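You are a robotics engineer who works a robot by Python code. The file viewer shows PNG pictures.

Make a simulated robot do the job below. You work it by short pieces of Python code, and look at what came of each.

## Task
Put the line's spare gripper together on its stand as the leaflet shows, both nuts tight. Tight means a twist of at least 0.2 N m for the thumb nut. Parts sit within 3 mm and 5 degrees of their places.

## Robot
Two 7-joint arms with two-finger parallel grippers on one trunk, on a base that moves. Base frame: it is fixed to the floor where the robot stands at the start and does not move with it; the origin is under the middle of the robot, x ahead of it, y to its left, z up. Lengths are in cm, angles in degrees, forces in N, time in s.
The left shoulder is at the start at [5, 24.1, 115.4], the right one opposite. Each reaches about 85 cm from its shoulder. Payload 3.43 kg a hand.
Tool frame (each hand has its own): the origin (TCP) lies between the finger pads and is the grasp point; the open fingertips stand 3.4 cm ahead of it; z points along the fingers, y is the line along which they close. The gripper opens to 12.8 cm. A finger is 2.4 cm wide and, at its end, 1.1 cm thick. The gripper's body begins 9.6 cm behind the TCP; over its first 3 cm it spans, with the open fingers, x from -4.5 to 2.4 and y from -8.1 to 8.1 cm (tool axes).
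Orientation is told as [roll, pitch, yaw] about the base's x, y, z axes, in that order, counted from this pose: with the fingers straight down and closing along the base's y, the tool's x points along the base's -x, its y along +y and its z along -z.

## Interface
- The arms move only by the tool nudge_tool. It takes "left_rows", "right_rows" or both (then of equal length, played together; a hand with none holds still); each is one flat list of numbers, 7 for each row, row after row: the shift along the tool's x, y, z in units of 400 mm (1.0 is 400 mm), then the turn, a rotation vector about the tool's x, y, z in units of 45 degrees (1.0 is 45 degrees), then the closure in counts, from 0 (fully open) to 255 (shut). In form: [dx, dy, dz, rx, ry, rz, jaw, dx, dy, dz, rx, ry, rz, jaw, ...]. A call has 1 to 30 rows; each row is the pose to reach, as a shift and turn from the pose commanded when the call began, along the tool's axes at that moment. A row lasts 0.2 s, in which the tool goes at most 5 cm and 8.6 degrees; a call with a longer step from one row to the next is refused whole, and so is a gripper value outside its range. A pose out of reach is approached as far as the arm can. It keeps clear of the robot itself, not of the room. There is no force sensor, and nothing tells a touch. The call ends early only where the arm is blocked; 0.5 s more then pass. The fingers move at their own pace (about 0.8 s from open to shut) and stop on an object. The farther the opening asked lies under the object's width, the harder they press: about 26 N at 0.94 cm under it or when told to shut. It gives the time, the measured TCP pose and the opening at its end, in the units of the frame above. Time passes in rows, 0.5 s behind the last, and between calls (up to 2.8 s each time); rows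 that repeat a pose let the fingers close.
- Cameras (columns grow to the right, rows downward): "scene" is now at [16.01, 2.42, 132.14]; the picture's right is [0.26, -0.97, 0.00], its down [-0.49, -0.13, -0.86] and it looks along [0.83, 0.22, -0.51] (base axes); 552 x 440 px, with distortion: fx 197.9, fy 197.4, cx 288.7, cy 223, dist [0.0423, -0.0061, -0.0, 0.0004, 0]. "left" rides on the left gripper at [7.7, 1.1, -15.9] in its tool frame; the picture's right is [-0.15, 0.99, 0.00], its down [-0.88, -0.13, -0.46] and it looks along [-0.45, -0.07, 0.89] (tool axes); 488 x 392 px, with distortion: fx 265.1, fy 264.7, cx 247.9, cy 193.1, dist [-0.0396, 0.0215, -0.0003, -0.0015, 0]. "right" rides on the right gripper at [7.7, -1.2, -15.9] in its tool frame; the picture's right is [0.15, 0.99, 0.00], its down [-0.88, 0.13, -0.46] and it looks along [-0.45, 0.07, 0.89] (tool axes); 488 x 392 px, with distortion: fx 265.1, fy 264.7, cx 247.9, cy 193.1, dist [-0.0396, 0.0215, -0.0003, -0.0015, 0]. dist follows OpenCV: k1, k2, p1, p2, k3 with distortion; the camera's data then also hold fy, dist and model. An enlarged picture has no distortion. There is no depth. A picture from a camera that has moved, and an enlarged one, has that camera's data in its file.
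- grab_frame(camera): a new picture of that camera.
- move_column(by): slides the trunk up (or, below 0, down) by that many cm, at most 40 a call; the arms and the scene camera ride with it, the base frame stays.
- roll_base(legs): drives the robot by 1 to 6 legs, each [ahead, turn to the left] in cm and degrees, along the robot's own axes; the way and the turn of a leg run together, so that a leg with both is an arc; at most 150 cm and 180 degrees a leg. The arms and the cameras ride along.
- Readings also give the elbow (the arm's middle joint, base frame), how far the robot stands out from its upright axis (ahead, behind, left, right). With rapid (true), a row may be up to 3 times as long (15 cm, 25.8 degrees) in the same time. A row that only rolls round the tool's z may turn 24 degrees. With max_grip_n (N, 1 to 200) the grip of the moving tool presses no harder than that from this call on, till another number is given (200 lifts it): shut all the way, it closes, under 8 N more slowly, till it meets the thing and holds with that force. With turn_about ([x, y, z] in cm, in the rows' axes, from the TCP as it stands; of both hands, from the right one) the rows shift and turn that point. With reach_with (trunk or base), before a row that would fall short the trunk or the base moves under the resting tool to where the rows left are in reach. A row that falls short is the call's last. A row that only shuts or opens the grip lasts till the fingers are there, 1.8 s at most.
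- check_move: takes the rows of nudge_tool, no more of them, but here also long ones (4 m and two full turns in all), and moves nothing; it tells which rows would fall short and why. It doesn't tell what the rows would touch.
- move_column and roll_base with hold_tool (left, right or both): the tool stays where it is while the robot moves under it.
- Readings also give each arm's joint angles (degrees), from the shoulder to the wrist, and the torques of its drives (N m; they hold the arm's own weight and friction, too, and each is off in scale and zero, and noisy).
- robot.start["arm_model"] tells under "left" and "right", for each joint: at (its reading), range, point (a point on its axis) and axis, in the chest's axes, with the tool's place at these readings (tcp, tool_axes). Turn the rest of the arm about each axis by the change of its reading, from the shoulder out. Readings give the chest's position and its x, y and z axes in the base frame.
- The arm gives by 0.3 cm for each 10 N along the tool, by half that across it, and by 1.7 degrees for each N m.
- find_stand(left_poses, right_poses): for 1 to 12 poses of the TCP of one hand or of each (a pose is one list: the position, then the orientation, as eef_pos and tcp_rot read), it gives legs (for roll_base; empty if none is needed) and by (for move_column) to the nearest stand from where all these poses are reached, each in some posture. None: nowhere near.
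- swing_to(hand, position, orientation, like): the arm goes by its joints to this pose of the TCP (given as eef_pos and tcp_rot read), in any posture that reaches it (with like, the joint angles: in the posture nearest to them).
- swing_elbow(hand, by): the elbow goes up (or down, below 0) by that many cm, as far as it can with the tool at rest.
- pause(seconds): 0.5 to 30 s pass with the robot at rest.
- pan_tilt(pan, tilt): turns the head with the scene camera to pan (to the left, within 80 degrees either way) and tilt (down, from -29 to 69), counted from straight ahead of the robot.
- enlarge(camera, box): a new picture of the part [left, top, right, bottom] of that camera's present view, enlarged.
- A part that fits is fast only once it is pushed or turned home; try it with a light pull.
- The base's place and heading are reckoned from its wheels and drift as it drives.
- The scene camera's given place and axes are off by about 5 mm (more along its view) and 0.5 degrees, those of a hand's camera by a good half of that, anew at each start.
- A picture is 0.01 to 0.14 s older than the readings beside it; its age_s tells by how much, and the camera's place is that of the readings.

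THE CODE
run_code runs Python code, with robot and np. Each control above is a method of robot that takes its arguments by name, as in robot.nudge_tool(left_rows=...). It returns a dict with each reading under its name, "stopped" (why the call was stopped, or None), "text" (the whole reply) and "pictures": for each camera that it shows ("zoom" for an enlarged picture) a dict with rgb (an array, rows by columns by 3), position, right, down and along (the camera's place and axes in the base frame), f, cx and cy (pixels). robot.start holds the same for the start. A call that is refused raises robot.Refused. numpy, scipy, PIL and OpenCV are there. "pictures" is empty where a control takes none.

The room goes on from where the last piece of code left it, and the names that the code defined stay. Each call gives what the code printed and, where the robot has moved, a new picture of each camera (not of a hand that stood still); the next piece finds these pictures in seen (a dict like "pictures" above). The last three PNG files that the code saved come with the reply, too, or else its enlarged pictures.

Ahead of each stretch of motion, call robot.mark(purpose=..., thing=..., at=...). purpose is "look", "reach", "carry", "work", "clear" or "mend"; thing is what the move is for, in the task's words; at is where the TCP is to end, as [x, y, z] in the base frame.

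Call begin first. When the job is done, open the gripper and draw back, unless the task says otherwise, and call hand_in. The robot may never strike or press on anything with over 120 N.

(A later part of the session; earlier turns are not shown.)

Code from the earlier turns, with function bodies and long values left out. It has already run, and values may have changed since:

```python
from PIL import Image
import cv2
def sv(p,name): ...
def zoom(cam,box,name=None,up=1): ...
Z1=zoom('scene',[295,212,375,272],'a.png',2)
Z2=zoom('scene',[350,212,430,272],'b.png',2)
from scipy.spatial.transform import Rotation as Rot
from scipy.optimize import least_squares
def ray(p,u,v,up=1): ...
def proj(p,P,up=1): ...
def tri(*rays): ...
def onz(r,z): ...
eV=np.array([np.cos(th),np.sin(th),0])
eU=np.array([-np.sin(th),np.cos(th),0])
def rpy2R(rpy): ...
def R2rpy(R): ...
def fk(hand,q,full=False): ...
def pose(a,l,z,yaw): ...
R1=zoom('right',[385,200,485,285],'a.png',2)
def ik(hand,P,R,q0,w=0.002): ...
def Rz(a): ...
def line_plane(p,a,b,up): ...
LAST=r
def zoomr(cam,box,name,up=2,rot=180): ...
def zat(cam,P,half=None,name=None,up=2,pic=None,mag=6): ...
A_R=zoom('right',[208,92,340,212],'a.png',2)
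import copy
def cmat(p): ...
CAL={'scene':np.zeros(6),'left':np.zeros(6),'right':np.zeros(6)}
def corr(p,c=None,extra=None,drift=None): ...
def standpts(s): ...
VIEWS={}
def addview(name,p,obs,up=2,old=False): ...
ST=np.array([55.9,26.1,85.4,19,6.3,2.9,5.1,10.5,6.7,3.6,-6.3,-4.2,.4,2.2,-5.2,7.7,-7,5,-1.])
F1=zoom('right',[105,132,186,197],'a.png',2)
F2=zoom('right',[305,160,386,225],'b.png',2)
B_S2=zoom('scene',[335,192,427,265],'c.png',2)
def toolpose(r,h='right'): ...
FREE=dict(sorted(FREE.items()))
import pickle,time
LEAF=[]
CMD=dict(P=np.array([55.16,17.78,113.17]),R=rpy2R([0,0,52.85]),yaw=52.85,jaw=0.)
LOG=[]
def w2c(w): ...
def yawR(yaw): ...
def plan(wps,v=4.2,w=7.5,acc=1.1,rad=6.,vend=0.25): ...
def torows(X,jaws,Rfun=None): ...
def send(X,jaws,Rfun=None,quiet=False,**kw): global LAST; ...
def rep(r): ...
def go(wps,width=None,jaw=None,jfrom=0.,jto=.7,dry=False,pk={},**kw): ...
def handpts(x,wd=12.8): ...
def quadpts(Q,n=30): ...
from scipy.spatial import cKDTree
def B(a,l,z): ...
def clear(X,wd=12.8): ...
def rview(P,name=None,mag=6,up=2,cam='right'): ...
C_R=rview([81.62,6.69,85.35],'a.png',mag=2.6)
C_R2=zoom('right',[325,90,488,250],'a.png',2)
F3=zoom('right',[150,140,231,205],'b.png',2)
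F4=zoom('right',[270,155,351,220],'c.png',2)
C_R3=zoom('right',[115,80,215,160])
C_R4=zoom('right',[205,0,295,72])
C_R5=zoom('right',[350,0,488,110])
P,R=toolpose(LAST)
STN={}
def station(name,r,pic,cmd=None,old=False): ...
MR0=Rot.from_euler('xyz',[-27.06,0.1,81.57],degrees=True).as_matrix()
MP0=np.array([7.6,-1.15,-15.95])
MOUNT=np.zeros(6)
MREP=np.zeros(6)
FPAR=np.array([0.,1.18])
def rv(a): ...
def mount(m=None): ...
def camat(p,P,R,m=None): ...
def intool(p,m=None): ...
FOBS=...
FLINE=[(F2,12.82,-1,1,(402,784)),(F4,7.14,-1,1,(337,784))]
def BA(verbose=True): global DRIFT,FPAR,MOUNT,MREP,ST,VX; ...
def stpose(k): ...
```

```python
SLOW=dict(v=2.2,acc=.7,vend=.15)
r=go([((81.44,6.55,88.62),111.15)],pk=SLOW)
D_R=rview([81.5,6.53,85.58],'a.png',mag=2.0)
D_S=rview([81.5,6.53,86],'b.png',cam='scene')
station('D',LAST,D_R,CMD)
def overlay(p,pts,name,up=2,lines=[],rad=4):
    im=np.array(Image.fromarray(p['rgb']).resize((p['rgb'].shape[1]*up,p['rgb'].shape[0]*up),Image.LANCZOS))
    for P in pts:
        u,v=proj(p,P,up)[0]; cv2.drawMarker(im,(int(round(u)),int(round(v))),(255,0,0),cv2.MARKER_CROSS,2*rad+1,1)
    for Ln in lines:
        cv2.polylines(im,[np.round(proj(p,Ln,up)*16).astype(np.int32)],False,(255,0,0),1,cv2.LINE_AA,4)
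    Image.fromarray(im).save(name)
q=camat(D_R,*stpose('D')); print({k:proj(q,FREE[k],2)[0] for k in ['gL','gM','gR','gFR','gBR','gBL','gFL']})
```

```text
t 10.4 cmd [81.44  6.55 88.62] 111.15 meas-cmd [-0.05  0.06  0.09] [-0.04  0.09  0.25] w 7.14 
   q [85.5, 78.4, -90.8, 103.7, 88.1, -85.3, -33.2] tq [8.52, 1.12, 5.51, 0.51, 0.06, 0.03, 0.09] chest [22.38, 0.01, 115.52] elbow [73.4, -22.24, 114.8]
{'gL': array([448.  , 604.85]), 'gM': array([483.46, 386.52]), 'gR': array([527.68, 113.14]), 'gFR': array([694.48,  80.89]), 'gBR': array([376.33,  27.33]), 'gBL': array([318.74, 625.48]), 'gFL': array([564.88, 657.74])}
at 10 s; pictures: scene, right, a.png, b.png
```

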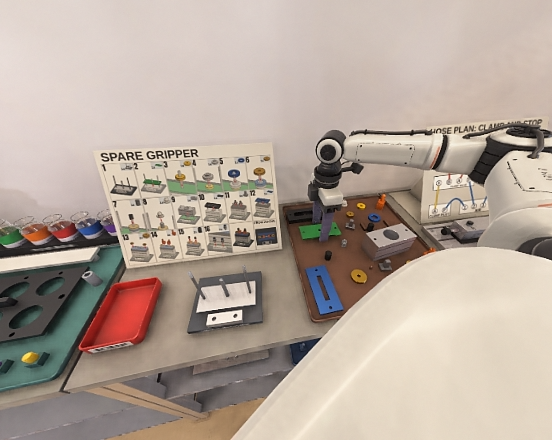

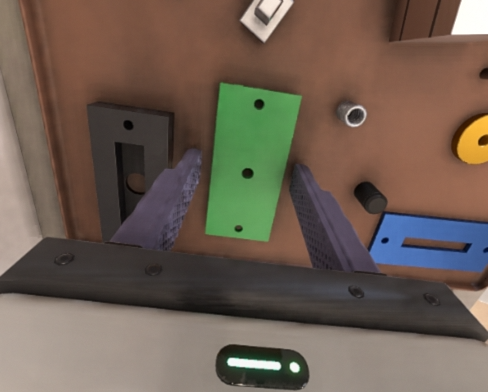

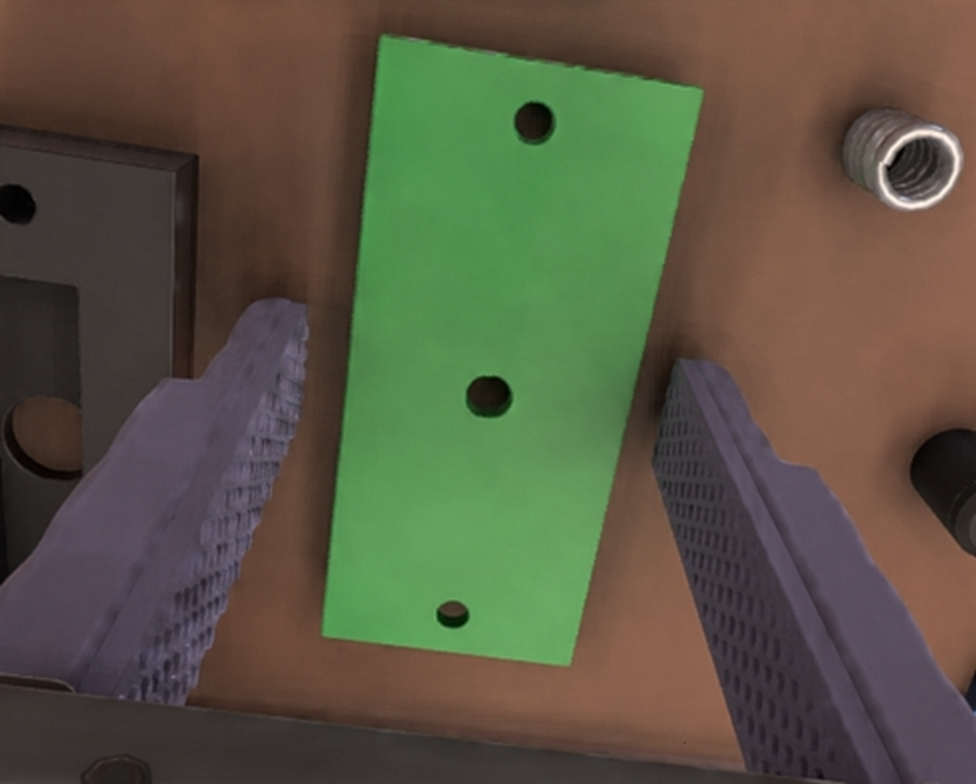

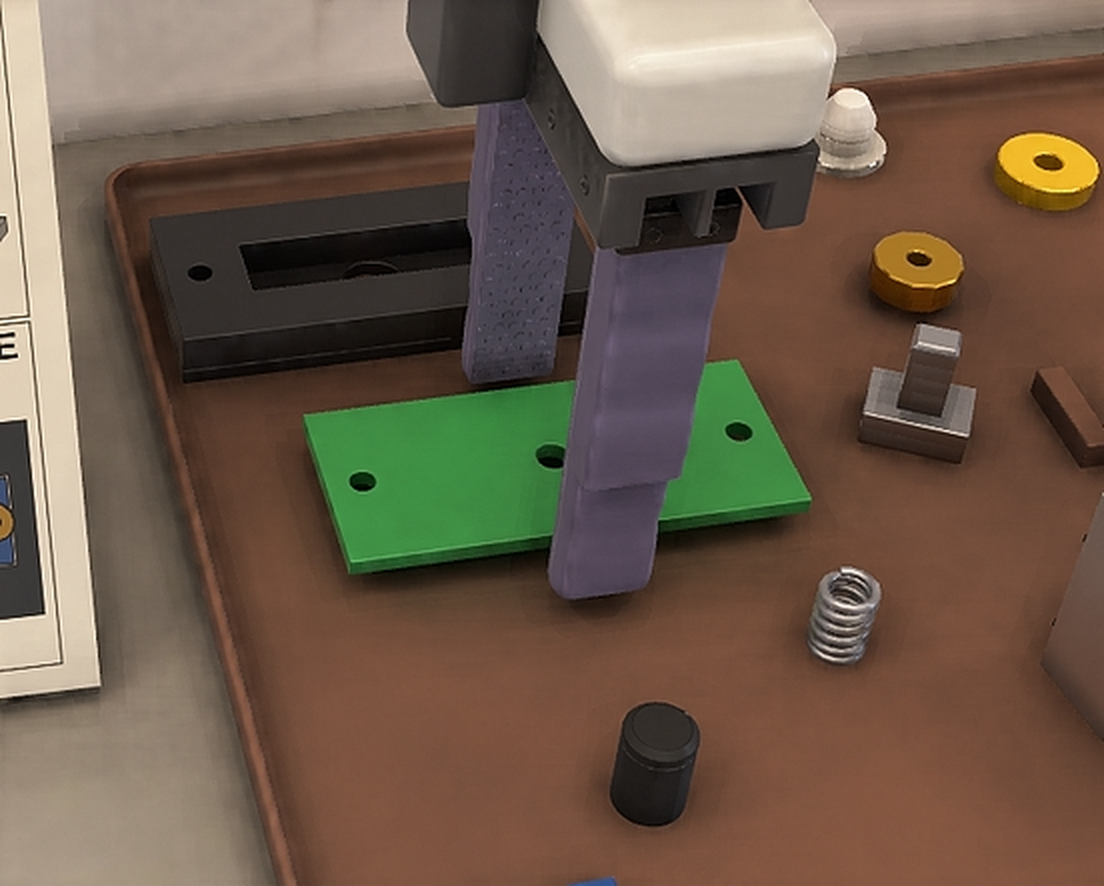

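```python
addview('D_R',D_R,{'gL':(452,614),'gM':(489,396),'gR':(534,122),'gFR':(703,90),'gBR':(382,36),'gBL':(322,635),'gFL':(570,666),'kR':(15,203),'kFR':(177,170)}); VIEWS['D_R']['stn']='D'
FOBS+=[(D_R,7.14,1,-1,(308,304),1),(D_R,7.14,1,1,(677,359),1)]
BA()
P,R=stpose('D'); print('\n',{k:R.T@(FREE[k]-P) for k in ['gL','gM','gR']})
```

```text
s0 true-read [ 0.04  0.    0.12  0.03  0.07 -0.05] true-camread [ 0.01  0.04  0.    0.02 -0.07  0.02] true-cmd None
A true-read [-0.05  0.07 -0.02 -0.   -0.04  0.01] true-camread [ 0.06 -0.1  -0.01  0.03 -0.   -0.03] true-cmd None
C true-read [-0.06  0.07 -0.01 -0.01  0.   -0.03] true-camread [-0.05 -0.09  0.03 -0.06  0.   -0.04] true-cmd [ 0.   -0.01 -0.11  0.01  0.23  0.17]
D true-read [ 0.1  -0.05 -0.1   0.04  0.04  0.03] true-camread [-0.01  0.08 -0.01 -0.03 -0.07  0.07] true-cmd [ 0.05  0.01 -0.01  0.    0.14  0.28]
A_R rms 0.39 blkFR 0.69; A_L rms 0.41 plBL 0.95; A_S rms 0.29 plBL 0.54; S1 rms 0.55 blkFR 1.22; L1 rms 0.40 blkBL 0.97; R1 rms 0.59 mid 1.95; B_R rms 0.52 kFR 1.45; B_S rms 0.35 kFR 1.00; B_R2 rms 0.47 cap1 1.01; Z1 rms 0.43 bBR 1.38; L2 rms 0.48 bBR 1.00; R2 rms 0.19 bFR 0.29; C_R rms 0.24 gFR 0.45; C_R2 rms 0.40 bFL 1.13; D_R rms 0.26 kFR 0.73; F [-0.4   0.23] F [-1.93 -2.79] F [-0.01 -0.51] F [ 0.25 -0.23] F [0.69 0.22] F [-0.43 -0.18] F [0.09 1.41] F [0.09 0.48] F [ 0.29 -0.3 ] FL 1.2 FL 0.5 
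stand [54.82 25.99 86.25 18.52  6.39  2.97  5.22 10.6   6.74  3.59 -6.18 -4.04  0.4   2.2  -5.11  7.7  -7.    5.   -1.  ] 
 sd [0.05 0.06 0.11 0.09 0.02 0.01 0.01 0.03 0.03]
scene [-0.33  0.45  0.07 -0.25 -0.26 -0.01] left [-0.28  0.13 -0.22 -0.15 -0.31  0.23] 
mount [ 0.26 -0.01 -0.13 -0.    0.08 -0.24] sd [0.04 0.03 0.07 0.08 0.09 0.06] 
mrep [-0.01  0.04  0.01 -0.   -0.05 -0.02] fpar [0.09 1.17] [0.02 0.01] drift [-0.05 -0.48  0.99]
bB [66.74  6.25 84.87] [0.05 0.05 0.09] | bBL [66.55  9.2  84.84] [0.06 0.05 0.11] | bBR [68.73  4.1  84.84] [0.05 0.05 0.09]
bF [57.16  2.14 84.89] [0.05 0.05 0.1 ] | bFL [55.14  4.32 84.91] [0.05 0.05 0.1 ] | bFR [57.37 -0.79 84.88] [0.05 0.05 0.1 ]
cap1 [71.62  3.37 86.89] [0.05 0.05 0.09] | gBL [81.77 13.32 85.68] [0.05 0.05 0.09] | gBR [86.27  1.77 85.66] [0.05 0.05 0.1 ]
gFL [76.57 11.31 85.71] [0.05 0.05 0.09] | gFR [81.1  -0.23 85.66] [0.05 0.05 0.09] | gL [79.55 11.38 85.71] [0.05 0.05 0.09]
gM [81.44  6.52 85.69] [0.05 0.05 0.09] | gR [83.34  1.67 85.69] [0.05 0.05 0.09] | gold [66.92 -4.77 85.07] [0.05 0.05 0.09]
kBR [93.68  7.49 85.84] [0.15 0.06 0.14] | kFR [88.37  5.5  85.95] [0.06 0.05 0.1 ] | kR [90.62  7.42 85.99] [0.06 0.05 0.1 ]
nut1 [91.81 -3.33 85.65] [0.28 0.07 0.21] | yel [98.57 -7.66 84.8 ] [0.35 0.09 0.24] | 
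 {'gL': array([-5.19,  0.03,  2.91]), 'gM': array([0.02, 0.05, 2.92]), 'gR': array([5.24, 0.06, 2.92])}
at 10 s; pictures: none, as the robot has not moved
```

```python
def grip(n=15,jaw=255):
    return send([np.r_[CMD['P'],CMD['yaw']]],[jaw],max_grip_n=n)
r=grip(15)
E_R=rview([81.5,6.53,85.58],'a.png',mag=2.0)
```

```text
t 12.9 cmd [81.44  6.55 88.62] 111.15 meas-cmd [-0.06  0.05  0.08] [-0.07  0.19 -0.05] w 5.56 
   q [85.4, 78.4, -90.7, 103.7, 88.1, -85.2, -32.9] tq [8.54, 0.86, 5.37, 0.19, 0.04, 0.0, 0.1] chest [22.38, 0.01, 115.52] elbow [73.4, -22.24, 114.8]
at 13 s; pictures: scene, right, a.png
```

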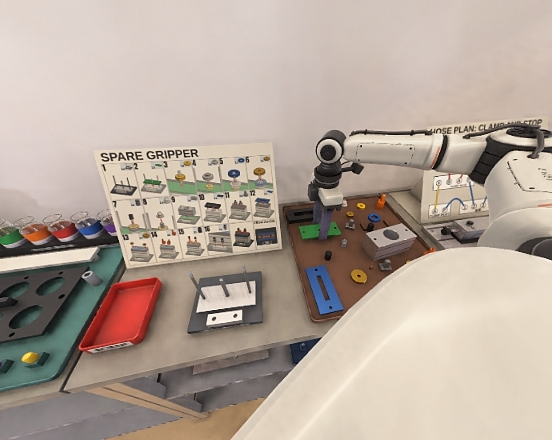

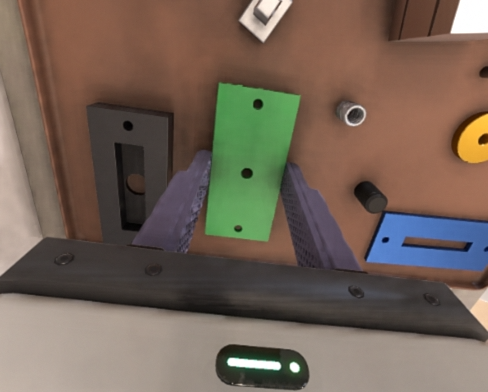

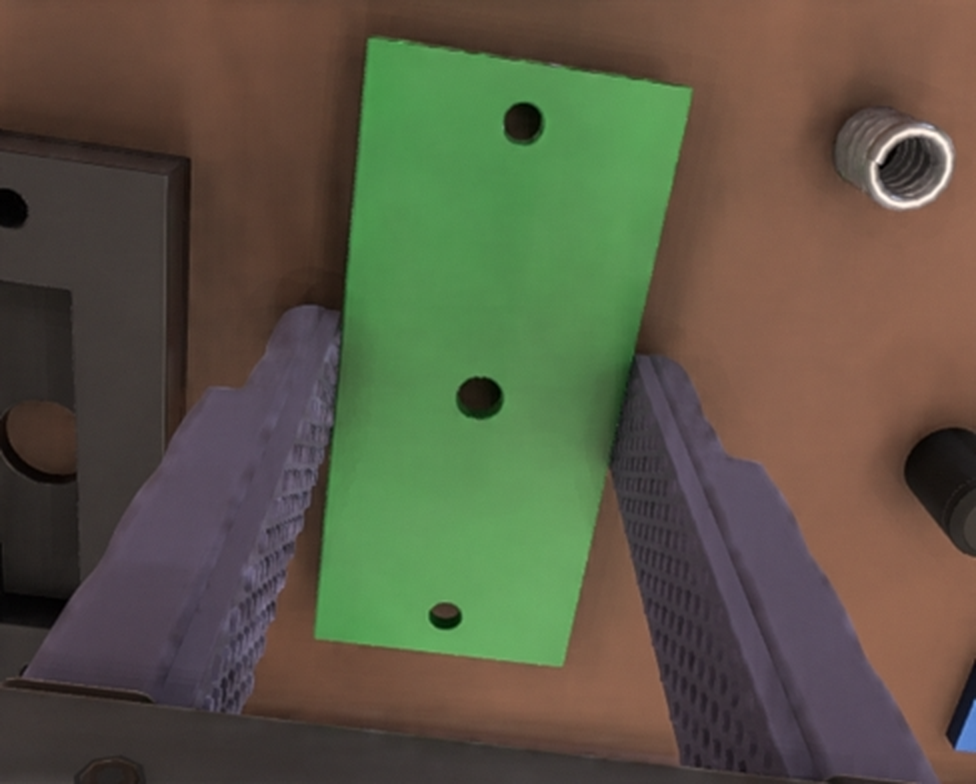

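```python
robot.mark(purpose='carry',thing='green gasket (step 2)',at=[54.8,26.0,89.7])
wp=[((81.44,6.55,97),111.15),(B(65,-10,104),110),((54.8,26.0,103.5),108.5),((54.8,26.0,101.3),108.5)]
X,j=go(wp,dry=True,pk=dict(rad=[6,10,2])); print(len(X),clear(X))
r=go(wp,pk=dict(rad=[6,10,2]))
G_R=rview([54.8,26,97.5],'a.png',mag=2.0)
G_S=rview([54.8,26,96],'b.png',cam='scene',mag=5)
G_L=rview([54.8,26,96],'c.png',cam='left',mag=4)
```

```text
14 7.9
t 16.1 cmd [ 54.8  26.  101.3] 108.50 meas-cmd [-0.12  0.28  0.13] [ 0.03 -0.09 -0.  ] w 5.56 
   q [102.2, 31.3, -86.0, 107.4, 103.0, -96.7, 21.6] tq [12.2, 0.4, 5.25, -0.63, 0.09, -0.02, 0.07] chest [22.38, -0.16, 115.16] elbow [72.49, 2.16, 121.09]
at 16 s; pictures: scene, right, a.png, b.png, c.png
```

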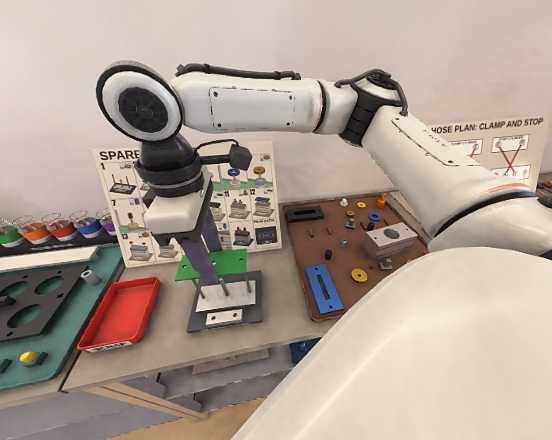

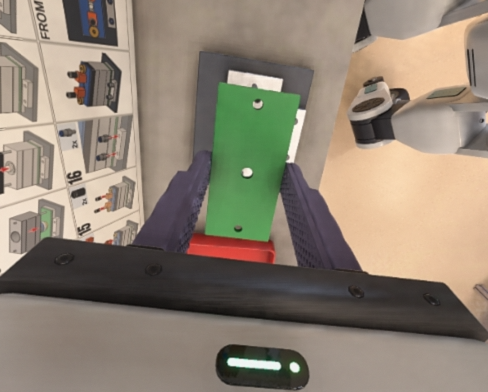

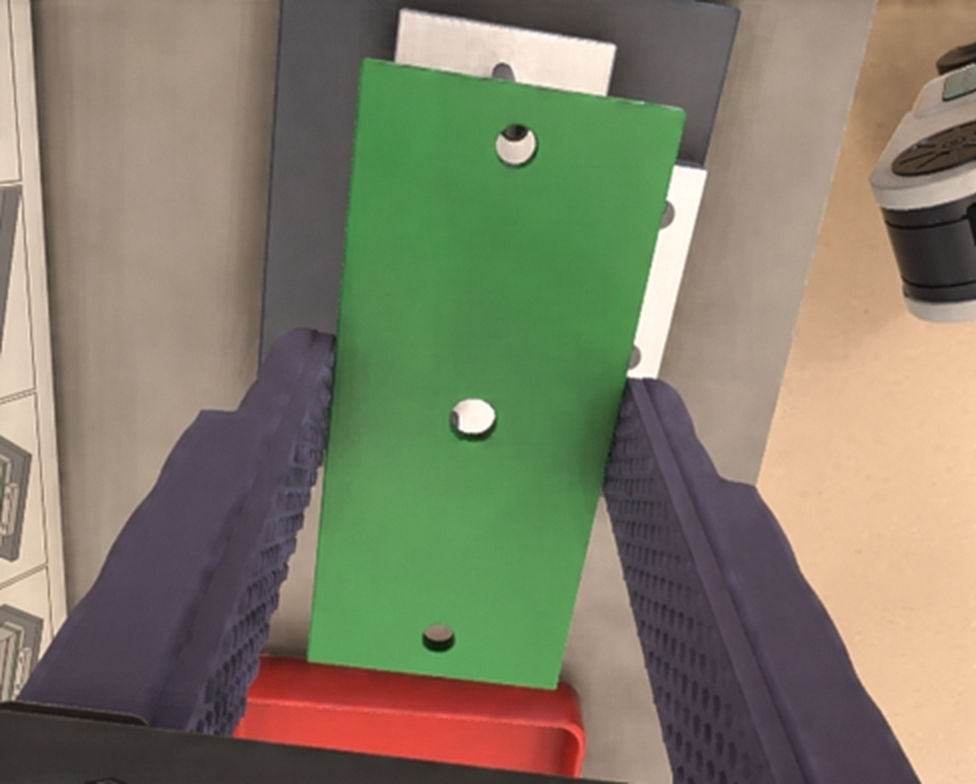

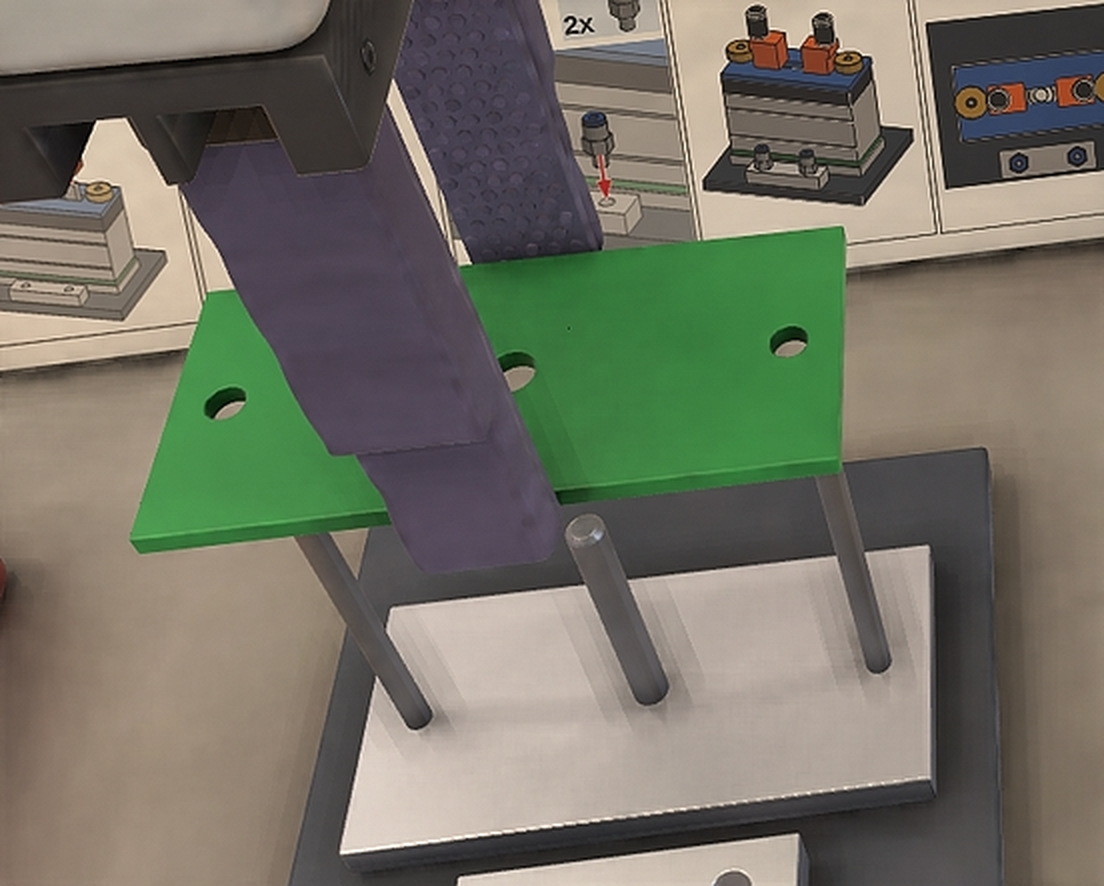

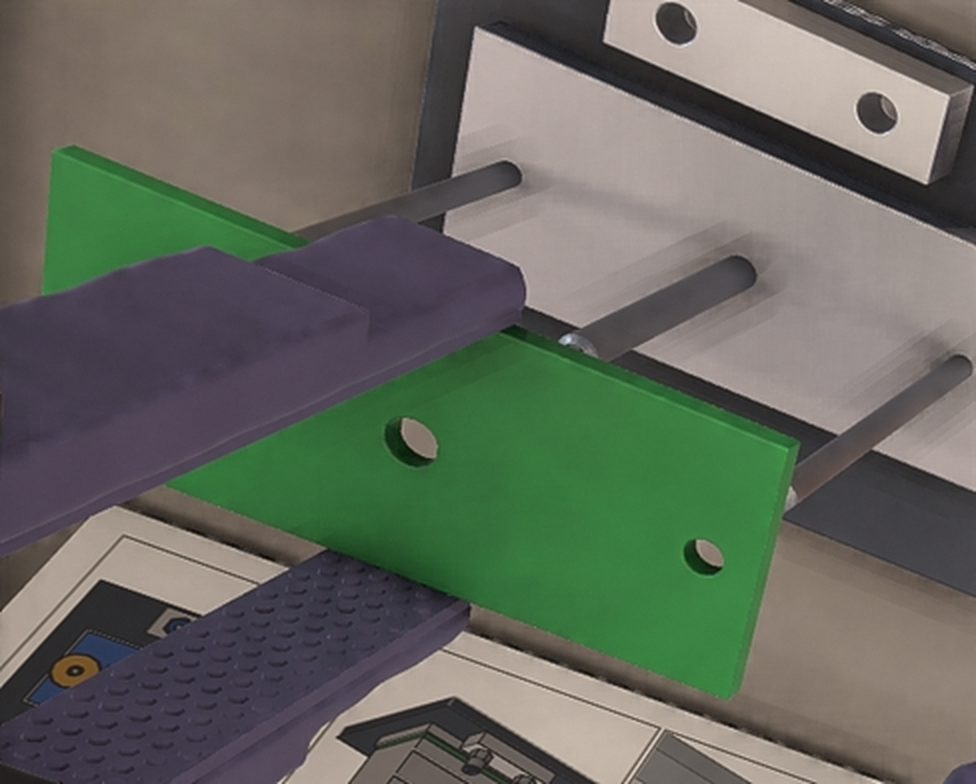

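```python
station('G',LAST,G_R,CMD)
addview('G_R',G_R,{'plBR':(401,10),'plFR':(616,45),'blkFR':(706,169),'hR':(516,145),'hM':(473,418),'hL':(438,637),'hBR':(364,59),'hFR':(686,109),'hBL':(308,661),'hFL':(558,689)}); VIEWS['G_R']['stn']='G'
addview('G_S',G_S,{'plBL':(391,607),'plBR':(931,547),'plFR':(932,778),'plFL':(341,854),'blkBR':(799,835),'blkBL':(458,877),'mid':(584,528),'hL':(225,403),'hR':(789,341),'hBL':(207,293),'hBR':(843,226),'hFR':(839,459),'hFL':(131,540)})
addview('G_L',G_L,{'plFR':(476,28),'blkBR':(604,42),'blkBL':(929,184),'blkFL':(950,97),'holeR':(676,23),'holeL':(877,113),'hM':(412,441),'hL':(704,556),'hFR':(52,151),'hFL':(787,446),'hBL':(725,699)})
for k in ['hR','hM','hL','hBR','hFR','hBL','hFL']: FREE[k]=onz(ray(G_R,*VIEWS['G_R']['obs'][k]),98.4)
BA()
sp=standpts(ST); print('\n',FREE['hL']-sp['rodL'],FREE['hM']-sp['mid'],FREE['hR']-sp['rodR'])
print(robot.pause.__doc__)
```

```text
s0 true-read [ 0.05  0.03  0.12  0.05  0.08 -0.06] true-camread [-0.01  0.02  0.01  0.01 -0.08  0.02] true-cmd None
A true-read [-0.04  0.11  0.01 -0.   -0.02 -0.02] true-camread [ 0.07 -0.11  0.02  0.03 -0.03 -0.05] true-cmd None
C true-read [-0.07  0.1  -0.   -0.02  0.   -0.05] true-camread [-0.02 -0.08  0.05 -0.04 -0.02 -0.05] true-cmd [-0.01  0.02 -0.1   0.    0.23  0.15]
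D true-read [ 0.08 -0.02 -0.09  0.03  0.04  0.01] true-camread [ 0.02  0.09  0.01 -0.01 -0.08  0.06] true-cmd [ 0.03  0.04 -0.   -0.01  0.14  0.26]
G true-read [ 0.05 -0.12 -0.04  0.03 -0.01  0.02] true-camread [-0.12 -0.   -0.08 -0.09  0.05  0.03] true-cmd [-0.07  0.16  0.09  0.07 -0.1   0.02]
A_R rms 0.39 blkFR 0.77; A_L rms 0.41 mid 0.95; A_S rms 0.28 blkFL 0.53; S1 rms 0.54 blkFR 1.20; L1 rms 0.39 blkBL 0.97; R1 rms 0.65 mid 2.20; B_R rms 0.52 kFR 1.43; B_S rms 0.35 kFR 0.99; B_R2 rms 0.47 cap1 1.00; Z1 rms 0.43 bBR 1.38; L2 rms 0.49 bBR 0.99; R2 rms 0.19 bFR 0.29; C_R rms 0.23 gFR 0.43; C_R2 rms 0.41 bFL 1.17; D_R rms 0.25 kFR 0.72; G_R rms 0.28 blkFR 0.58; G_S rms 0.42 hBL 0.85; G_L rms 0.29 blkBL 0.66; F [-0.44  0.42] F [-1.9  -2.49] F [-0.01 -0.69] F [ 0.27 -0.29] F [0.65 0.32] F [-0.45 -0.29] F [0.11 1.43] F [0.08 0.52] F [ 0.28 -0.34] FL 1.3 FL 0.6 
stand [54.83 26.04 86.25 18.46  6.4   2.97  5.23 10.61  6.76  3.59 -6.18 -4.04  0.4   2.21 -5.12  7.7  -7.    5.   -1.  ] 
 sd [0.04 0.05 0.1  0.08 0.01 0.01 0.01 0.03 0.02]
scene [-0.4   0.39  0.07 -0.27 -0.22 -0.  ] left [-0.22  0.17 -0.24 -0.15 -0.34  0.31] 
mount [ 0.26 -0.   -0.13 -0.01  0.08 -0.21] sd [0.04 0.03 0.07 0.07 0.08 0.06] 
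mrep [ 0.03 -0.    0.    0.02 -0.07 -0.03] fpar [0.09 1.18] [0.02 0.01] drift [-0.08 -0.47  1.  ]
bB [66.73  6.29 84.88] [0.04 0.04 0.09] | bBL [66.54  9.23 84.85] [0.05 0.04 0.1 ] | bBR [68.71  4.14 84.85] [0.04 0.05 0.09]
bF [57.15  2.18 84.9 ] [0.04 0.05 0.09] | bFL [55.13  4.37 84.92] [0.05 0.05 0.09] | bFR [57.36 -0.75 84.89] [0.05 0.05 0.09]
cap1 [71.6  3.4 86.9] [0.04 0.05 0.09] | gBL [81.76 13.34 85.69] [0.05 0.05 0.09] | gBR [86.25  1.79 85.67] [0.05 0.05 0.09]
gFL [76.56 11.33 85.72] [0.04 0.05 0.09] | gFR [81.08 -0.21 85.68] [0.05 0.05 0.09] | gL [79.54 11.4  85.72] [0.05 0.05 0.09]
gM [81.43  6.55 85.7 ] [0.05 0.05 0.09] | gR [83.32  1.69 85.7 ] [0.05 0.05 0.09] | gold [66.9  -4.74 85.08] [0.05 0.05 0.09]
kBR [93.67  7.5  85.85] [0.15 0.06 0.14] | kFR [88.35  5.51 85.96] [0.06 0.05 0.1 ] | kR [90.61  7.43 86.  ] [0.06 0.05 0.1 ]
nut1 [91.8  -3.32 85.66] [0.27 0.07 0.21] | yel [98.55 -7.65 84.8 ] [0.35 0.09 0.24] | hR [56.44 21.2  98.53] [0.04 0.05 0.09]
hM [54.76 26.13 98.47] [0.05 0.05 0.09] | hL [53.09 31.08 98.51] [0.05 0.06 0.09] | hBR [59.35 21.15 98.58] [0.05 0.05 0.1 ]
hFR [54.13 19.36 98.48] [0.04 0.05 0.09] | hBL [55.37 32.87 98.6 ] [0.05 0.06 0.09] | hFL [50.11 31.07 98.52] [0.05 0.06 0.09]

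 [-0.09  0.08  1.64] [-0.07  0.09  5.47] [-0.05  0.12  1.66]
None
at 16 s; pictures: none, as the robot has not moved
```

```python
FINE=dict(v=1.2,acc=.4,vend=.12,rad=.3)
r=go([((54.87,25.90,100.7),108.25),((54.87,25.90,98.3),108.25)],pk=FINE)
H_R=rview([54.8,26,95.5],'a.png',mag=2.0)
H_S=rview([54.8,26,94],'b.png',cam='scene',mag=5)
H_L=rview([54.8,26,94],'c.png',cam='left',mag=4)
```

```text
t 17.4 cmd [54.87 25.9  98.3 ] 108.25 meas-cmd [-0.05  0.05  0.23] [ 0.06 -0.19  0.25] w 5.56 
   q [99.2, 32.0, -87.6, 109.1, 99.6, -94.4, 21.9] tq [10.46, -0.41, 3.63, -0.43, 0.0, 0.02, 0.11] chest [22.33, -0.19, 115.18] elbow [72.8, 1.95, 119.64]
at 17 s; pictures: scene, right, a.png, b.png, c.png
```

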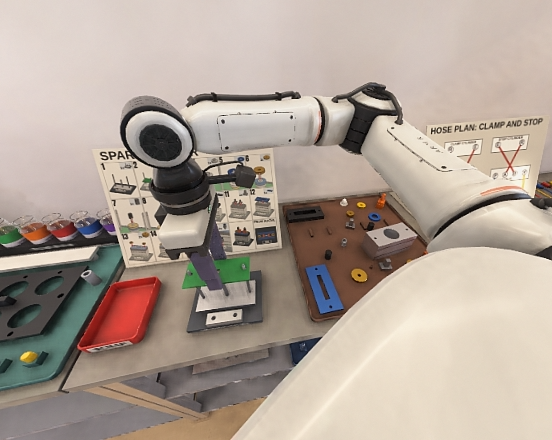

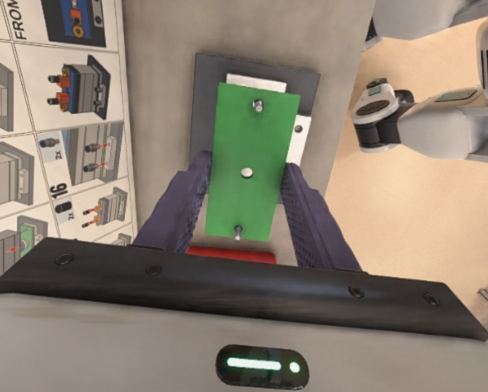

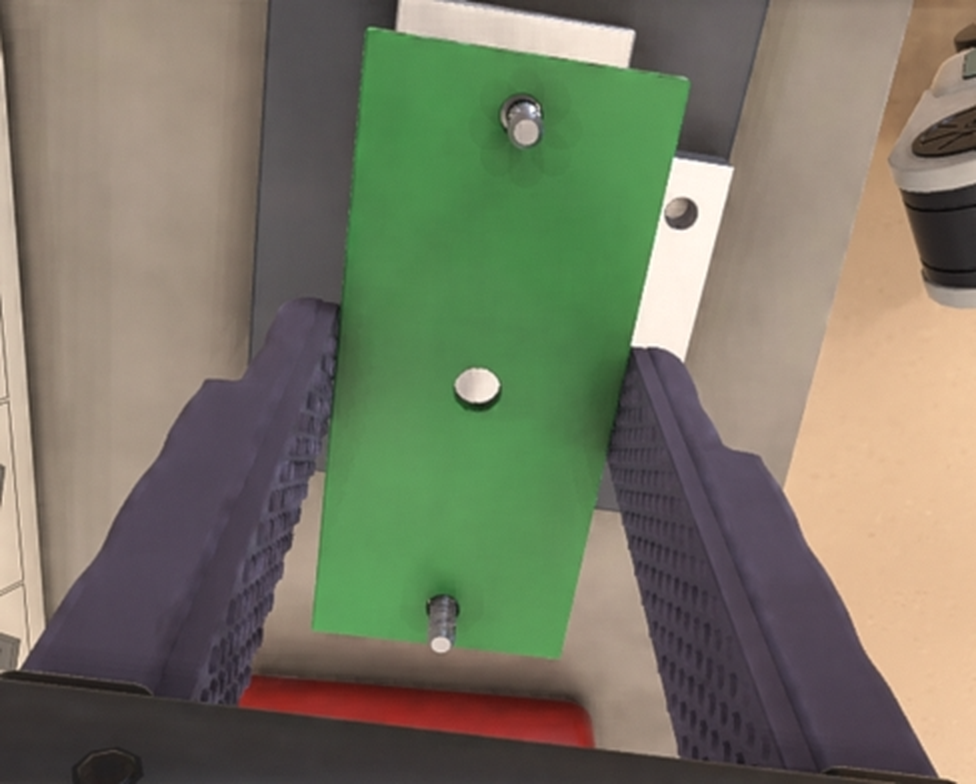

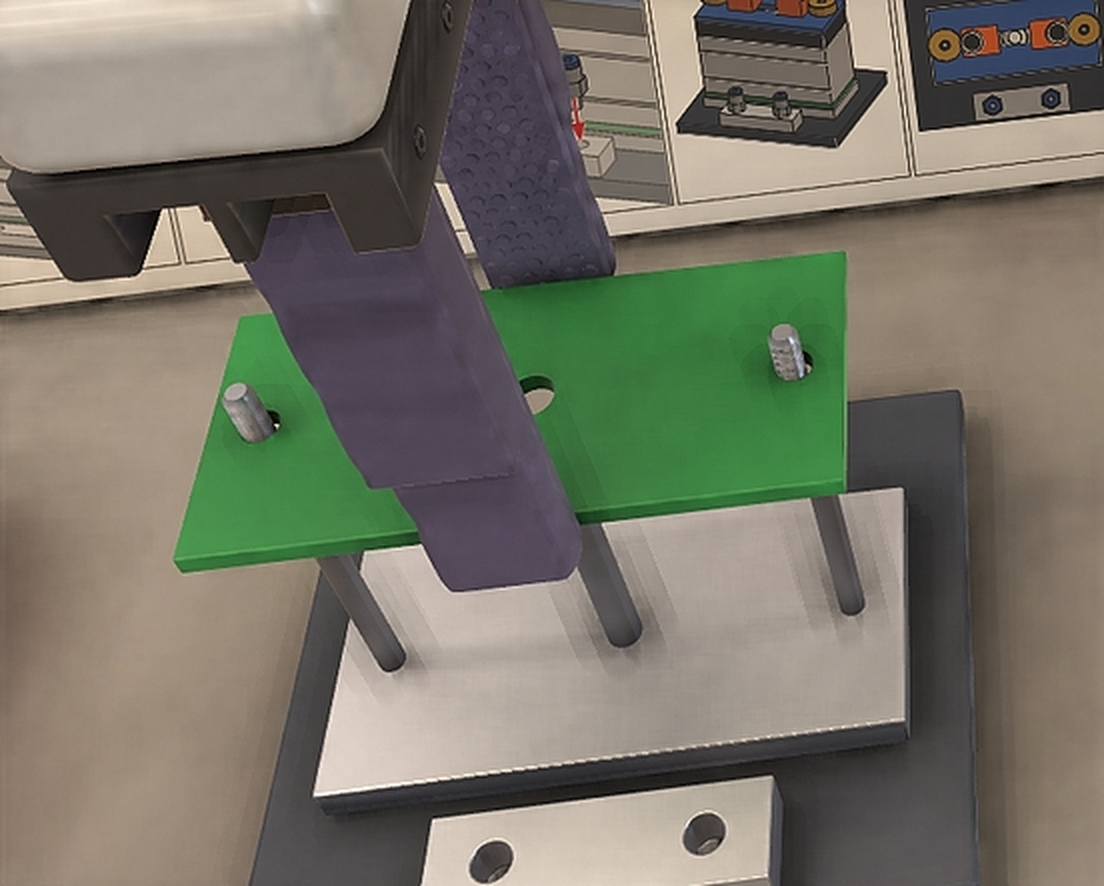

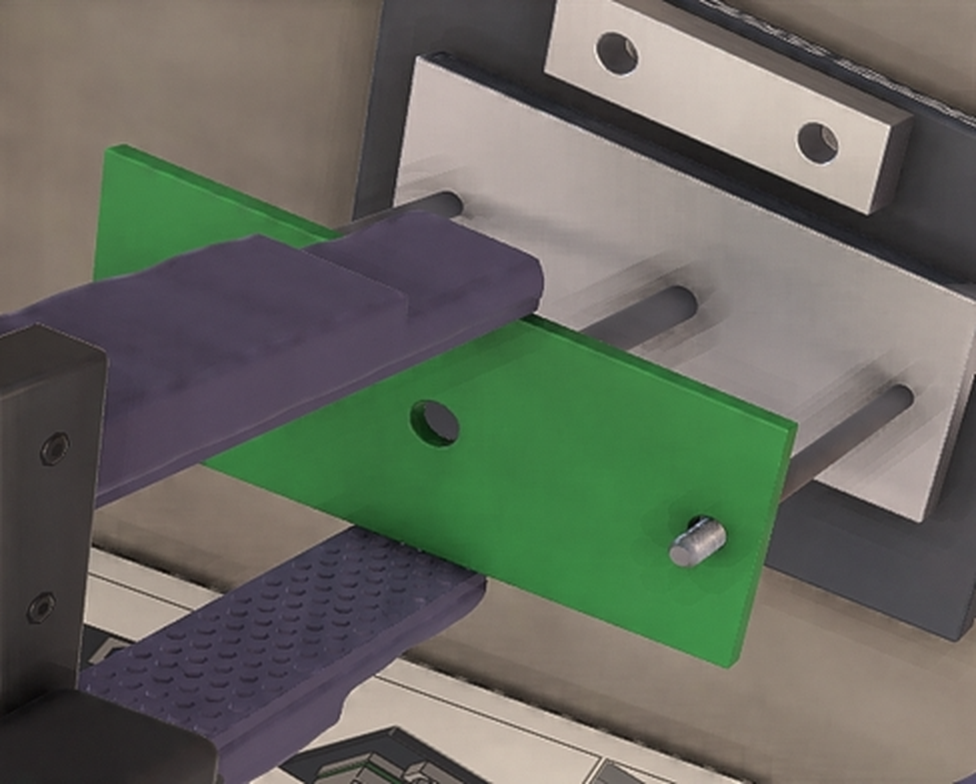

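```python
station('H',LAST,H_R,CMD)
addview('H_R',H_R,{'plFR':(634,30),'blkFR':(733,167),'holeR':(680,213),'rodR':(526,132),'rodL':(441,644),'iM':(477,388),'iBR':(367,29),'iFR':(689,79),'iBL':(313,629),'iFL':(561,658)}); VIEWS['H_R']['stn']='H'
addview('H_S',H_S,{'plBR':(904,488),'plFR':(905,720),'plFL':(314,796),'blkBR':(773,776),'blkBL':(433,818),'holeL':(491,861),'holeR':(704,833),'rodL':(236,391),'rodR':(783,332),'iBL':(241,317),'iBR':(845,252),'iFR':(843,479),'iFL':(173,560)})
addview('H_L',H_L,{'plFR':(416,57),'plBL':(921,521),'blkBR':(544,73),'blkBL':(868,214),'blkFL':(890,126),'holeR':(617,52),'holeL':(818,143),'rodL':(681,555),'iM':(435,423),'iFR':(105,150),'iFL':(785,427),'iBL':(727,668)})
for k in ['iM','iBR','iFR','iBL','iFL']: FREE[k]=onz(ray(H_R,*VIEWS['H_R']['obs'][k]),95.5)
t0=time.time();BA(False);print(time.time()-t0)
def stinfo(k):
    P,R=stpose(k); c=STN[k]['cmd']; print(k,'true',P,'true-cmd',P-c['P'],np.degrees(Rot.from_matrix(R@c['R'].T).as_rotvec()))
for k in 'CDGH': stinfo(k)
print(ST,MOUNT,FREE['iM']-standpts(ST)['mid'],np.mean([FREE[k] for k in['iBR','iFR','iBL','iFL']],0)-standpts(ST)['mid'])
P,R=stpose('H'); print([R.T@(FREE[k]-P) for k in ['iM','iBR','iFR','iBL','iFL']])
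```

```text
8.964612483978271
C true [81.61  6.7  93.89] true-cmd [-0.01  0.01 -0.11] [0.01 0.23 0.15]
D true [81.47  6.59 88.62] true-cmd [ 0.03  0.04 -0.  ] [0.   0.15 0.26]
G true [ 54.73  26.15 101.39] true-cmd [-0.07  0.15  0.09] [ 0.07 -0.09  0.02]
H true [54.85 25.98 98.56] true-cmd [-0.02  0.08  0.26] [ 0.04 -0.19  0.26]
[54.82 26.03 86.26 18.46  6.4   2.96  5.22 10.62  6.76  3.59 -6.18 -4.03  0.4   2.21 -5.11  7.7  -7.    5.   -1.  ] [ 0.27 -0.01 -0.13 -0.03  0.06 -0.22] [ 0.07 -0.07  2.63] [ 0.05 -0.07  2.67]
[array([ 0.03, -0.02,  2.91]), array([ 6.2 , -2.81,  2.89]), array([6.24, 2.72, 2.9 ]), array([-6.18, -2.75,  2.84]), array([-6.13,  2.83,  2.85])]
at 17 s; pictures: none, as the robot has not moved
```

```python
r=go([((54.82,25.96,97.0),108.2),((54.82,25.96,89.6),108.2)],pk=dict(v=1.5,acc=.4,vend=.12,rad=.5))
I_R=rview([54.8,26,86.8],'a.png',mag=2.0)
I_S=rview([54.8,26,88],'b.png',cam='scene',mag=5)
I_L=rview([54.8,26,88],'c.png',cam='left',mag=4)
```

```text
t 19.4 cmd [54.82 25.96 89.6 ] 108.20 meas-cmd [0.03 0.05 0.25] [ 0.1   0.03 -0.2 ] w 5.56 
   q [90.0, 32.2, -94.1, 110.4, 88.6, -86.1, 23.1] tq [11.34, -0.31, 4.62, -0.04, -0.04, 0.09, 0.14] chest [22.28, 0.03, 115.58] elbow [72.92, 2.25, 115.09]
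at 19 s; pictures: scene, right, a.png, b.png, c.png
```

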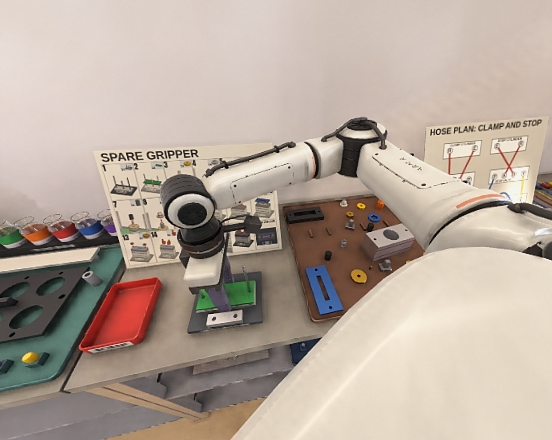

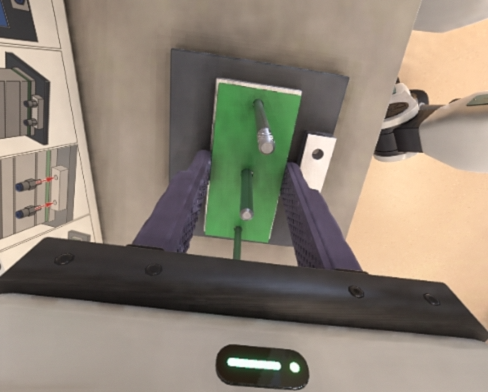

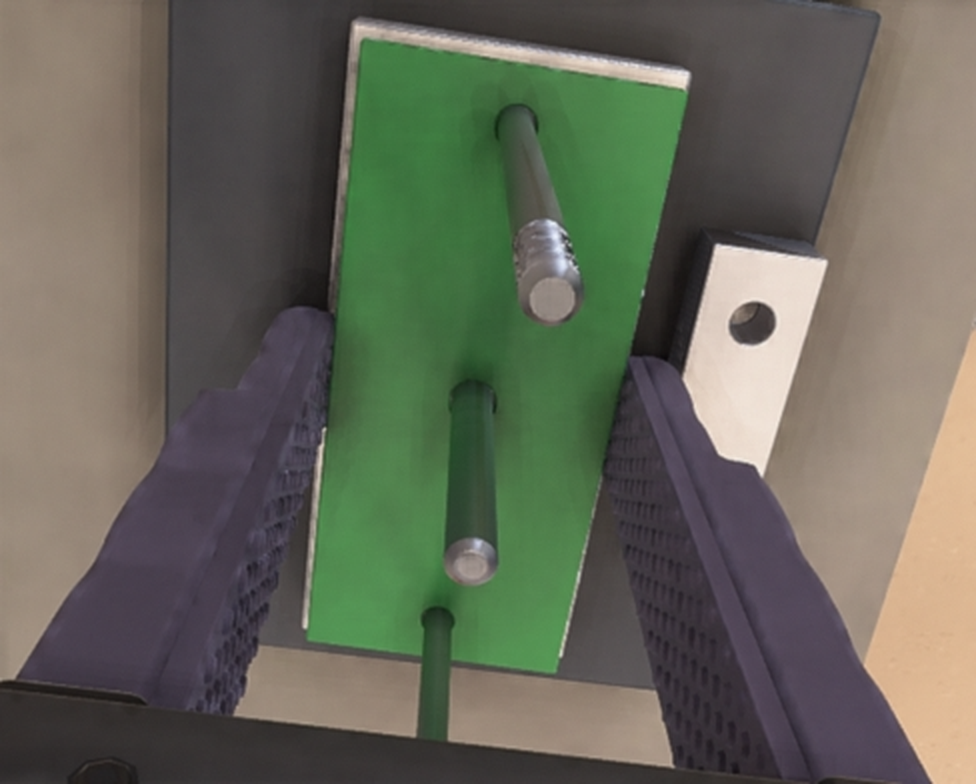

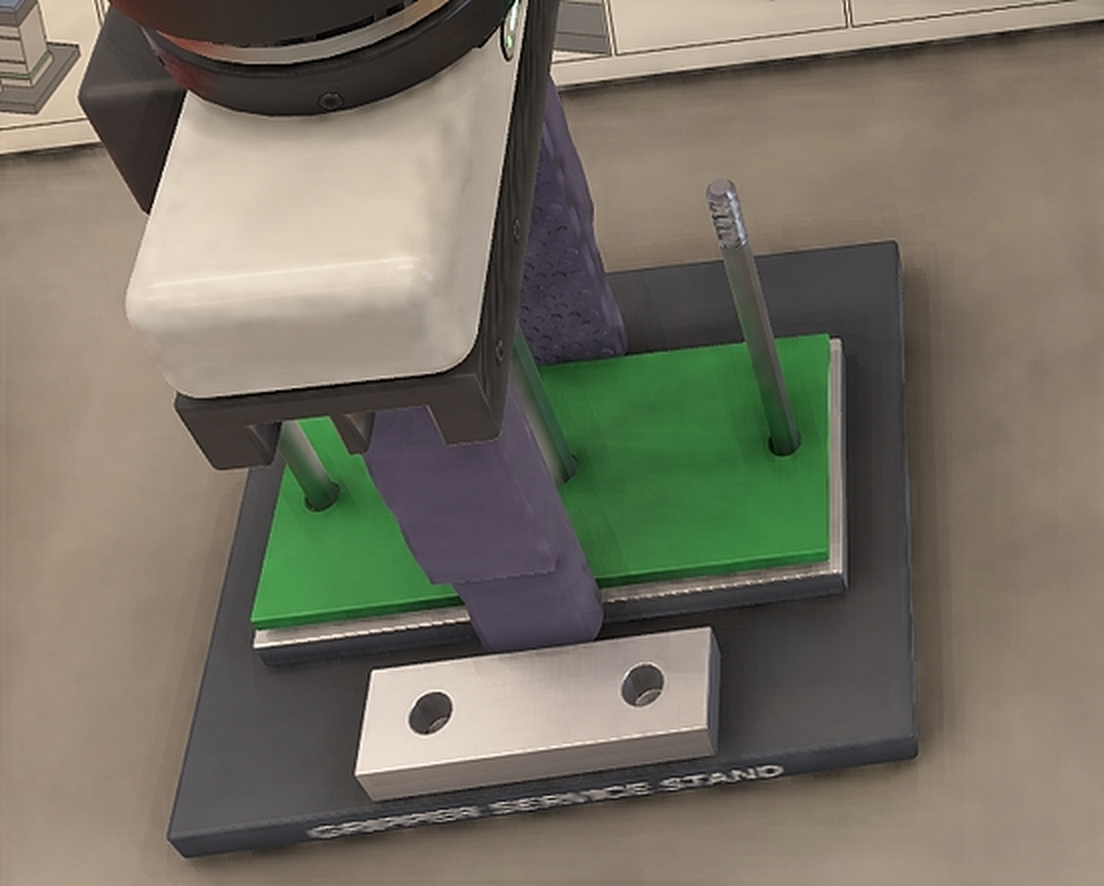

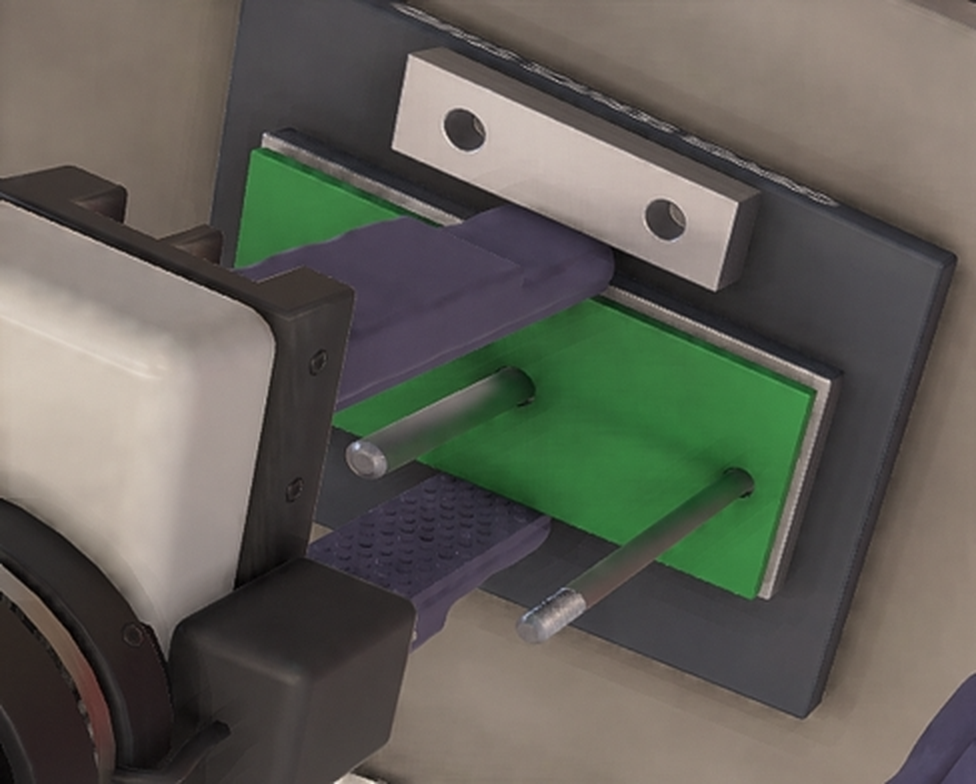

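```python
station('I',LAST,I_R,CMD)
addview('I_R',I_R,{'blkFR':(827,261),'blkBR':(716,243),'holeR':(752,323),'rodR':(551,299),'mid':(470,566),'plBR':(354,20),'plFR':(690,72),'jBR':(361,39),'jFR':(686,89),'jBL':(306,640),'jFL':(557,673)}); VIEWS['I_R']['stn']='I'
addview('I_S',I_S,{'plBR':(842,340),'plFR':(843,568),'plFL':(253,644),'blkBR':(711,628),'blkBL':(372,671),'blkFL':(355,775),'blkFR':(708,729),'holeL':(430,713),'holeR':(642,685),'rodR':(720,188),'jBR':(829,334),'jFR':(828,550),'jFL':(249,622)})
addview('I_L',I_L,{'plFR':(264,133),'plFL':(831,380),'plBL':(770,599),'blkBR':(392,149),'blkBL':(717,290),'blkFL':(738,203),'blkFR':(409,55),'holeR':(465,129),'holeL':(665,219),'rodL':(530,630),'mid':(365,460),'jFR':(252,151),'jFL':(808,396),'jBL':(750,599)})
for k in ['jBR','jFR','jBL','jFL']: FREE[k]=onz(ray(I_R,*VIEWS['I_R']['obs'][k]),86.9)
BA(False)
for k in 'CDGHI': stinfo(k)
print(ST,MOUNT,FPAR,np.mean([FREE[k] for k in['jBR','jFR','jBL','jFL']],0)-ST[:3]); print([FREE[k][2] for k in ['bB','bF','bBR','gold','gM','cap1']])
def scv(p,name): return corr(p,CAL['scene'],VX[name],DRIFT if VIEWS[name]['old'] else None)
ZF=np.mean([FREE[k][2] for k in ['bB','bF','bBR','bFR']])-0.4
def both(a,b):
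    return tri(ray(scv(B_S2,'B_S'),*a,2),ray(scv(b[0],'Z1'),*b[1:],2))
for k,(a,b,h) in {'yel':((322,159),(Z2,168,201),.6),'cone':((123,94),(Z1,731,137),2.2),'nut1':((193,257),(Z1,788,272),.9),'ring':((483,299),(Z2,315,319),.6),'cap2':((443,387),(Z2,257,376),2.4),'fing1':((595,37),(Z2,427,89),4.6),'hous':((680,512),(Z2,452,449),5.5),'housL':((489,565),(Z2,264,480),5.5),'housR':((859,457),(Z2,632,417),5.5),'spring':((123,593),(Z1,694,517),2.)}.items():
    P=onz(ray(scv(B_S2,'B_S'),*a,2),ZF+h); print(k,*both(a,b),P,'%.1f %.1f'%(P@eV,P@eU))
```

```text
C true [81.61  6.7  93.91] true-cmd [-0.01  0.01 -0.09] [0.01 0.23 0.15]
D true [81.47  6.59 88.64] true-cmd [0.03 0.04 0.02] [-0.    0.14  0.27]
G true [ 54.75  26.15 101.41] true-cmd [-0.05  0.15  0.11] [ 0.04 -0.1   0.01]
H true [54.86 25.98 98.57] true-cmd [-0.01  0.08  0.27] [ 0.02 -0.19  0.26]
I true [54.8  26.06 89.76] true-cmd [-0.02  0.1   0.16] [ 0.19  0.05 -0.21]
[54.84 26.03 86.29 18.44  6.4   2.96  5.22 10.61  6.76  3.59 -6.18 -4.03  0.4   2.21 -5.11  7.7  -7.    5.   -1.  ] [ 0.29 -0.01 -0.11 -0.02 -0.01 -0.21] [0.09 1.18] [-0.01  0.01  0.74]
[np.float64(84.9105905217517), np.float64(84.92738441582841), np.float64(84.87550389322365), np.float64(85.10022078329769), np.float64(85.72946692575056), np.float64(86.92047384822108)]
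yel [98.27 -7.59 85.01] [0.005, 0.005] [98.12 -7.55 85.11] 90.3 -39.1
cone [98.41 -1.29 86.51] [0.019, 0.019] [98.13 -1.26 86.71] 92.4 -33.1
nut1 [91.71 -3.32 85.74] [0.016, 0.016] [92.14 -3.41 85.41] 86.0 -33.2
ring [ 91.92 -11.53  85.29] [0.017, 0.017] [ 92.13 -11.59  85.11] 83.3 -41.0
cap2 [85.97 -9.36 86.83] [0.019, 0.019] [85.9  -9.35 86.91] 78.2 -36.8
fing1 [ 99.87 -14.53  89.3 ] [0.015, 0.015] [100.2  -14.65  89.11] 90.0 -46.5
hous [ 78.28 -12.82  90.47] [0.005, 0.005] [ 78.79 -13.07  90.01] 70.2 -38.0
housL [75.82 -8.35 90.38] [0.006, 0.006] [76.21 -8.5  90.01] 69.3 -32.9
housR [ 81.02 -17.3   90.43] [0.007, 0.007] [ 81.51 -17.57  90.01] 71.4 -43.2
spring [76.98 -0.98 86.72] [0.011, 0.011] [77.18 -1.01 86.51] 72.6 -26.1
at 19 s; pictures: none, as the robot has not moved
```

```python
ZF=84.5
HOSE=[B(78,-56,84),B(78,-100,84),B(96,-100,110),B(96,-57,110)]
KT=cKDTree(np.r_[quadpts(LEAF,60),quadpts(HOSE,60)])
def release(w): return send([np.r_[CMD['P'],CMD['yaw']]],[w2c(w)],quiet=True)
def SP(s,t,z): return np.r_[(ST[:3]+Rz(ST[3])@[t,s,0])[:2],z]
robot.mark(purpose='clear',thing='green gasket (step 2)',at=[54.8,26,99])
r=release(6.05); print(r['right_gripper_width'])
robot.mark(purpose='reach',thing='yellow washer (step 3)',at=[98.15,-7.55,88.0])
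wp=[((54.82,25.96,101.5),108.2),(B(67,-15,101.5),108.4),((98.15,-7.55,96),108.4),((98.15,-7.55,91.5),108.4)]
pk=dict(rad=[5,14,4])
X,j=go(wp,width=4.2,jfrom=.3,dry=True,pk=pk); print(len(X),clear(X,6)); print(robot.check_move(right_rows=torows(X,j))['text'])
assert clear(X,6)>2.5
r=go(wp,width=4.2,jfrom=.3,pk=pk)
J_R=rview([98.15,-7.55,85.1],'a.png',mag=2.0)
J_R2=rview([98.15,-7.55,85.1],'b.png',mag=5.0)
J_S=rview([54.8,26,88],'c.png',cam='scene',mag=6)
```

```text
6.19
20 6.8
every row is in reach
t 24.8 cmd [98.15 -7.55 91.5 ] 108.40 meas-cmd [-0.11  0.1   0.03] [ 0.03 -0.09 -0.2 ] w 4.15 
   q [83.3, 81.6, -82.8, 65.4, 88.9, -90.0, -71.6] tq [7.8, 1.61, 4.73, 0.15, -0.03, 0.04, 0.19] chest [22.31, 0.06, 115.63] elbow [72.99, -23.79, 115.21]
at 25 s; pictures: scene, right, a.png, b.png, c.png
```

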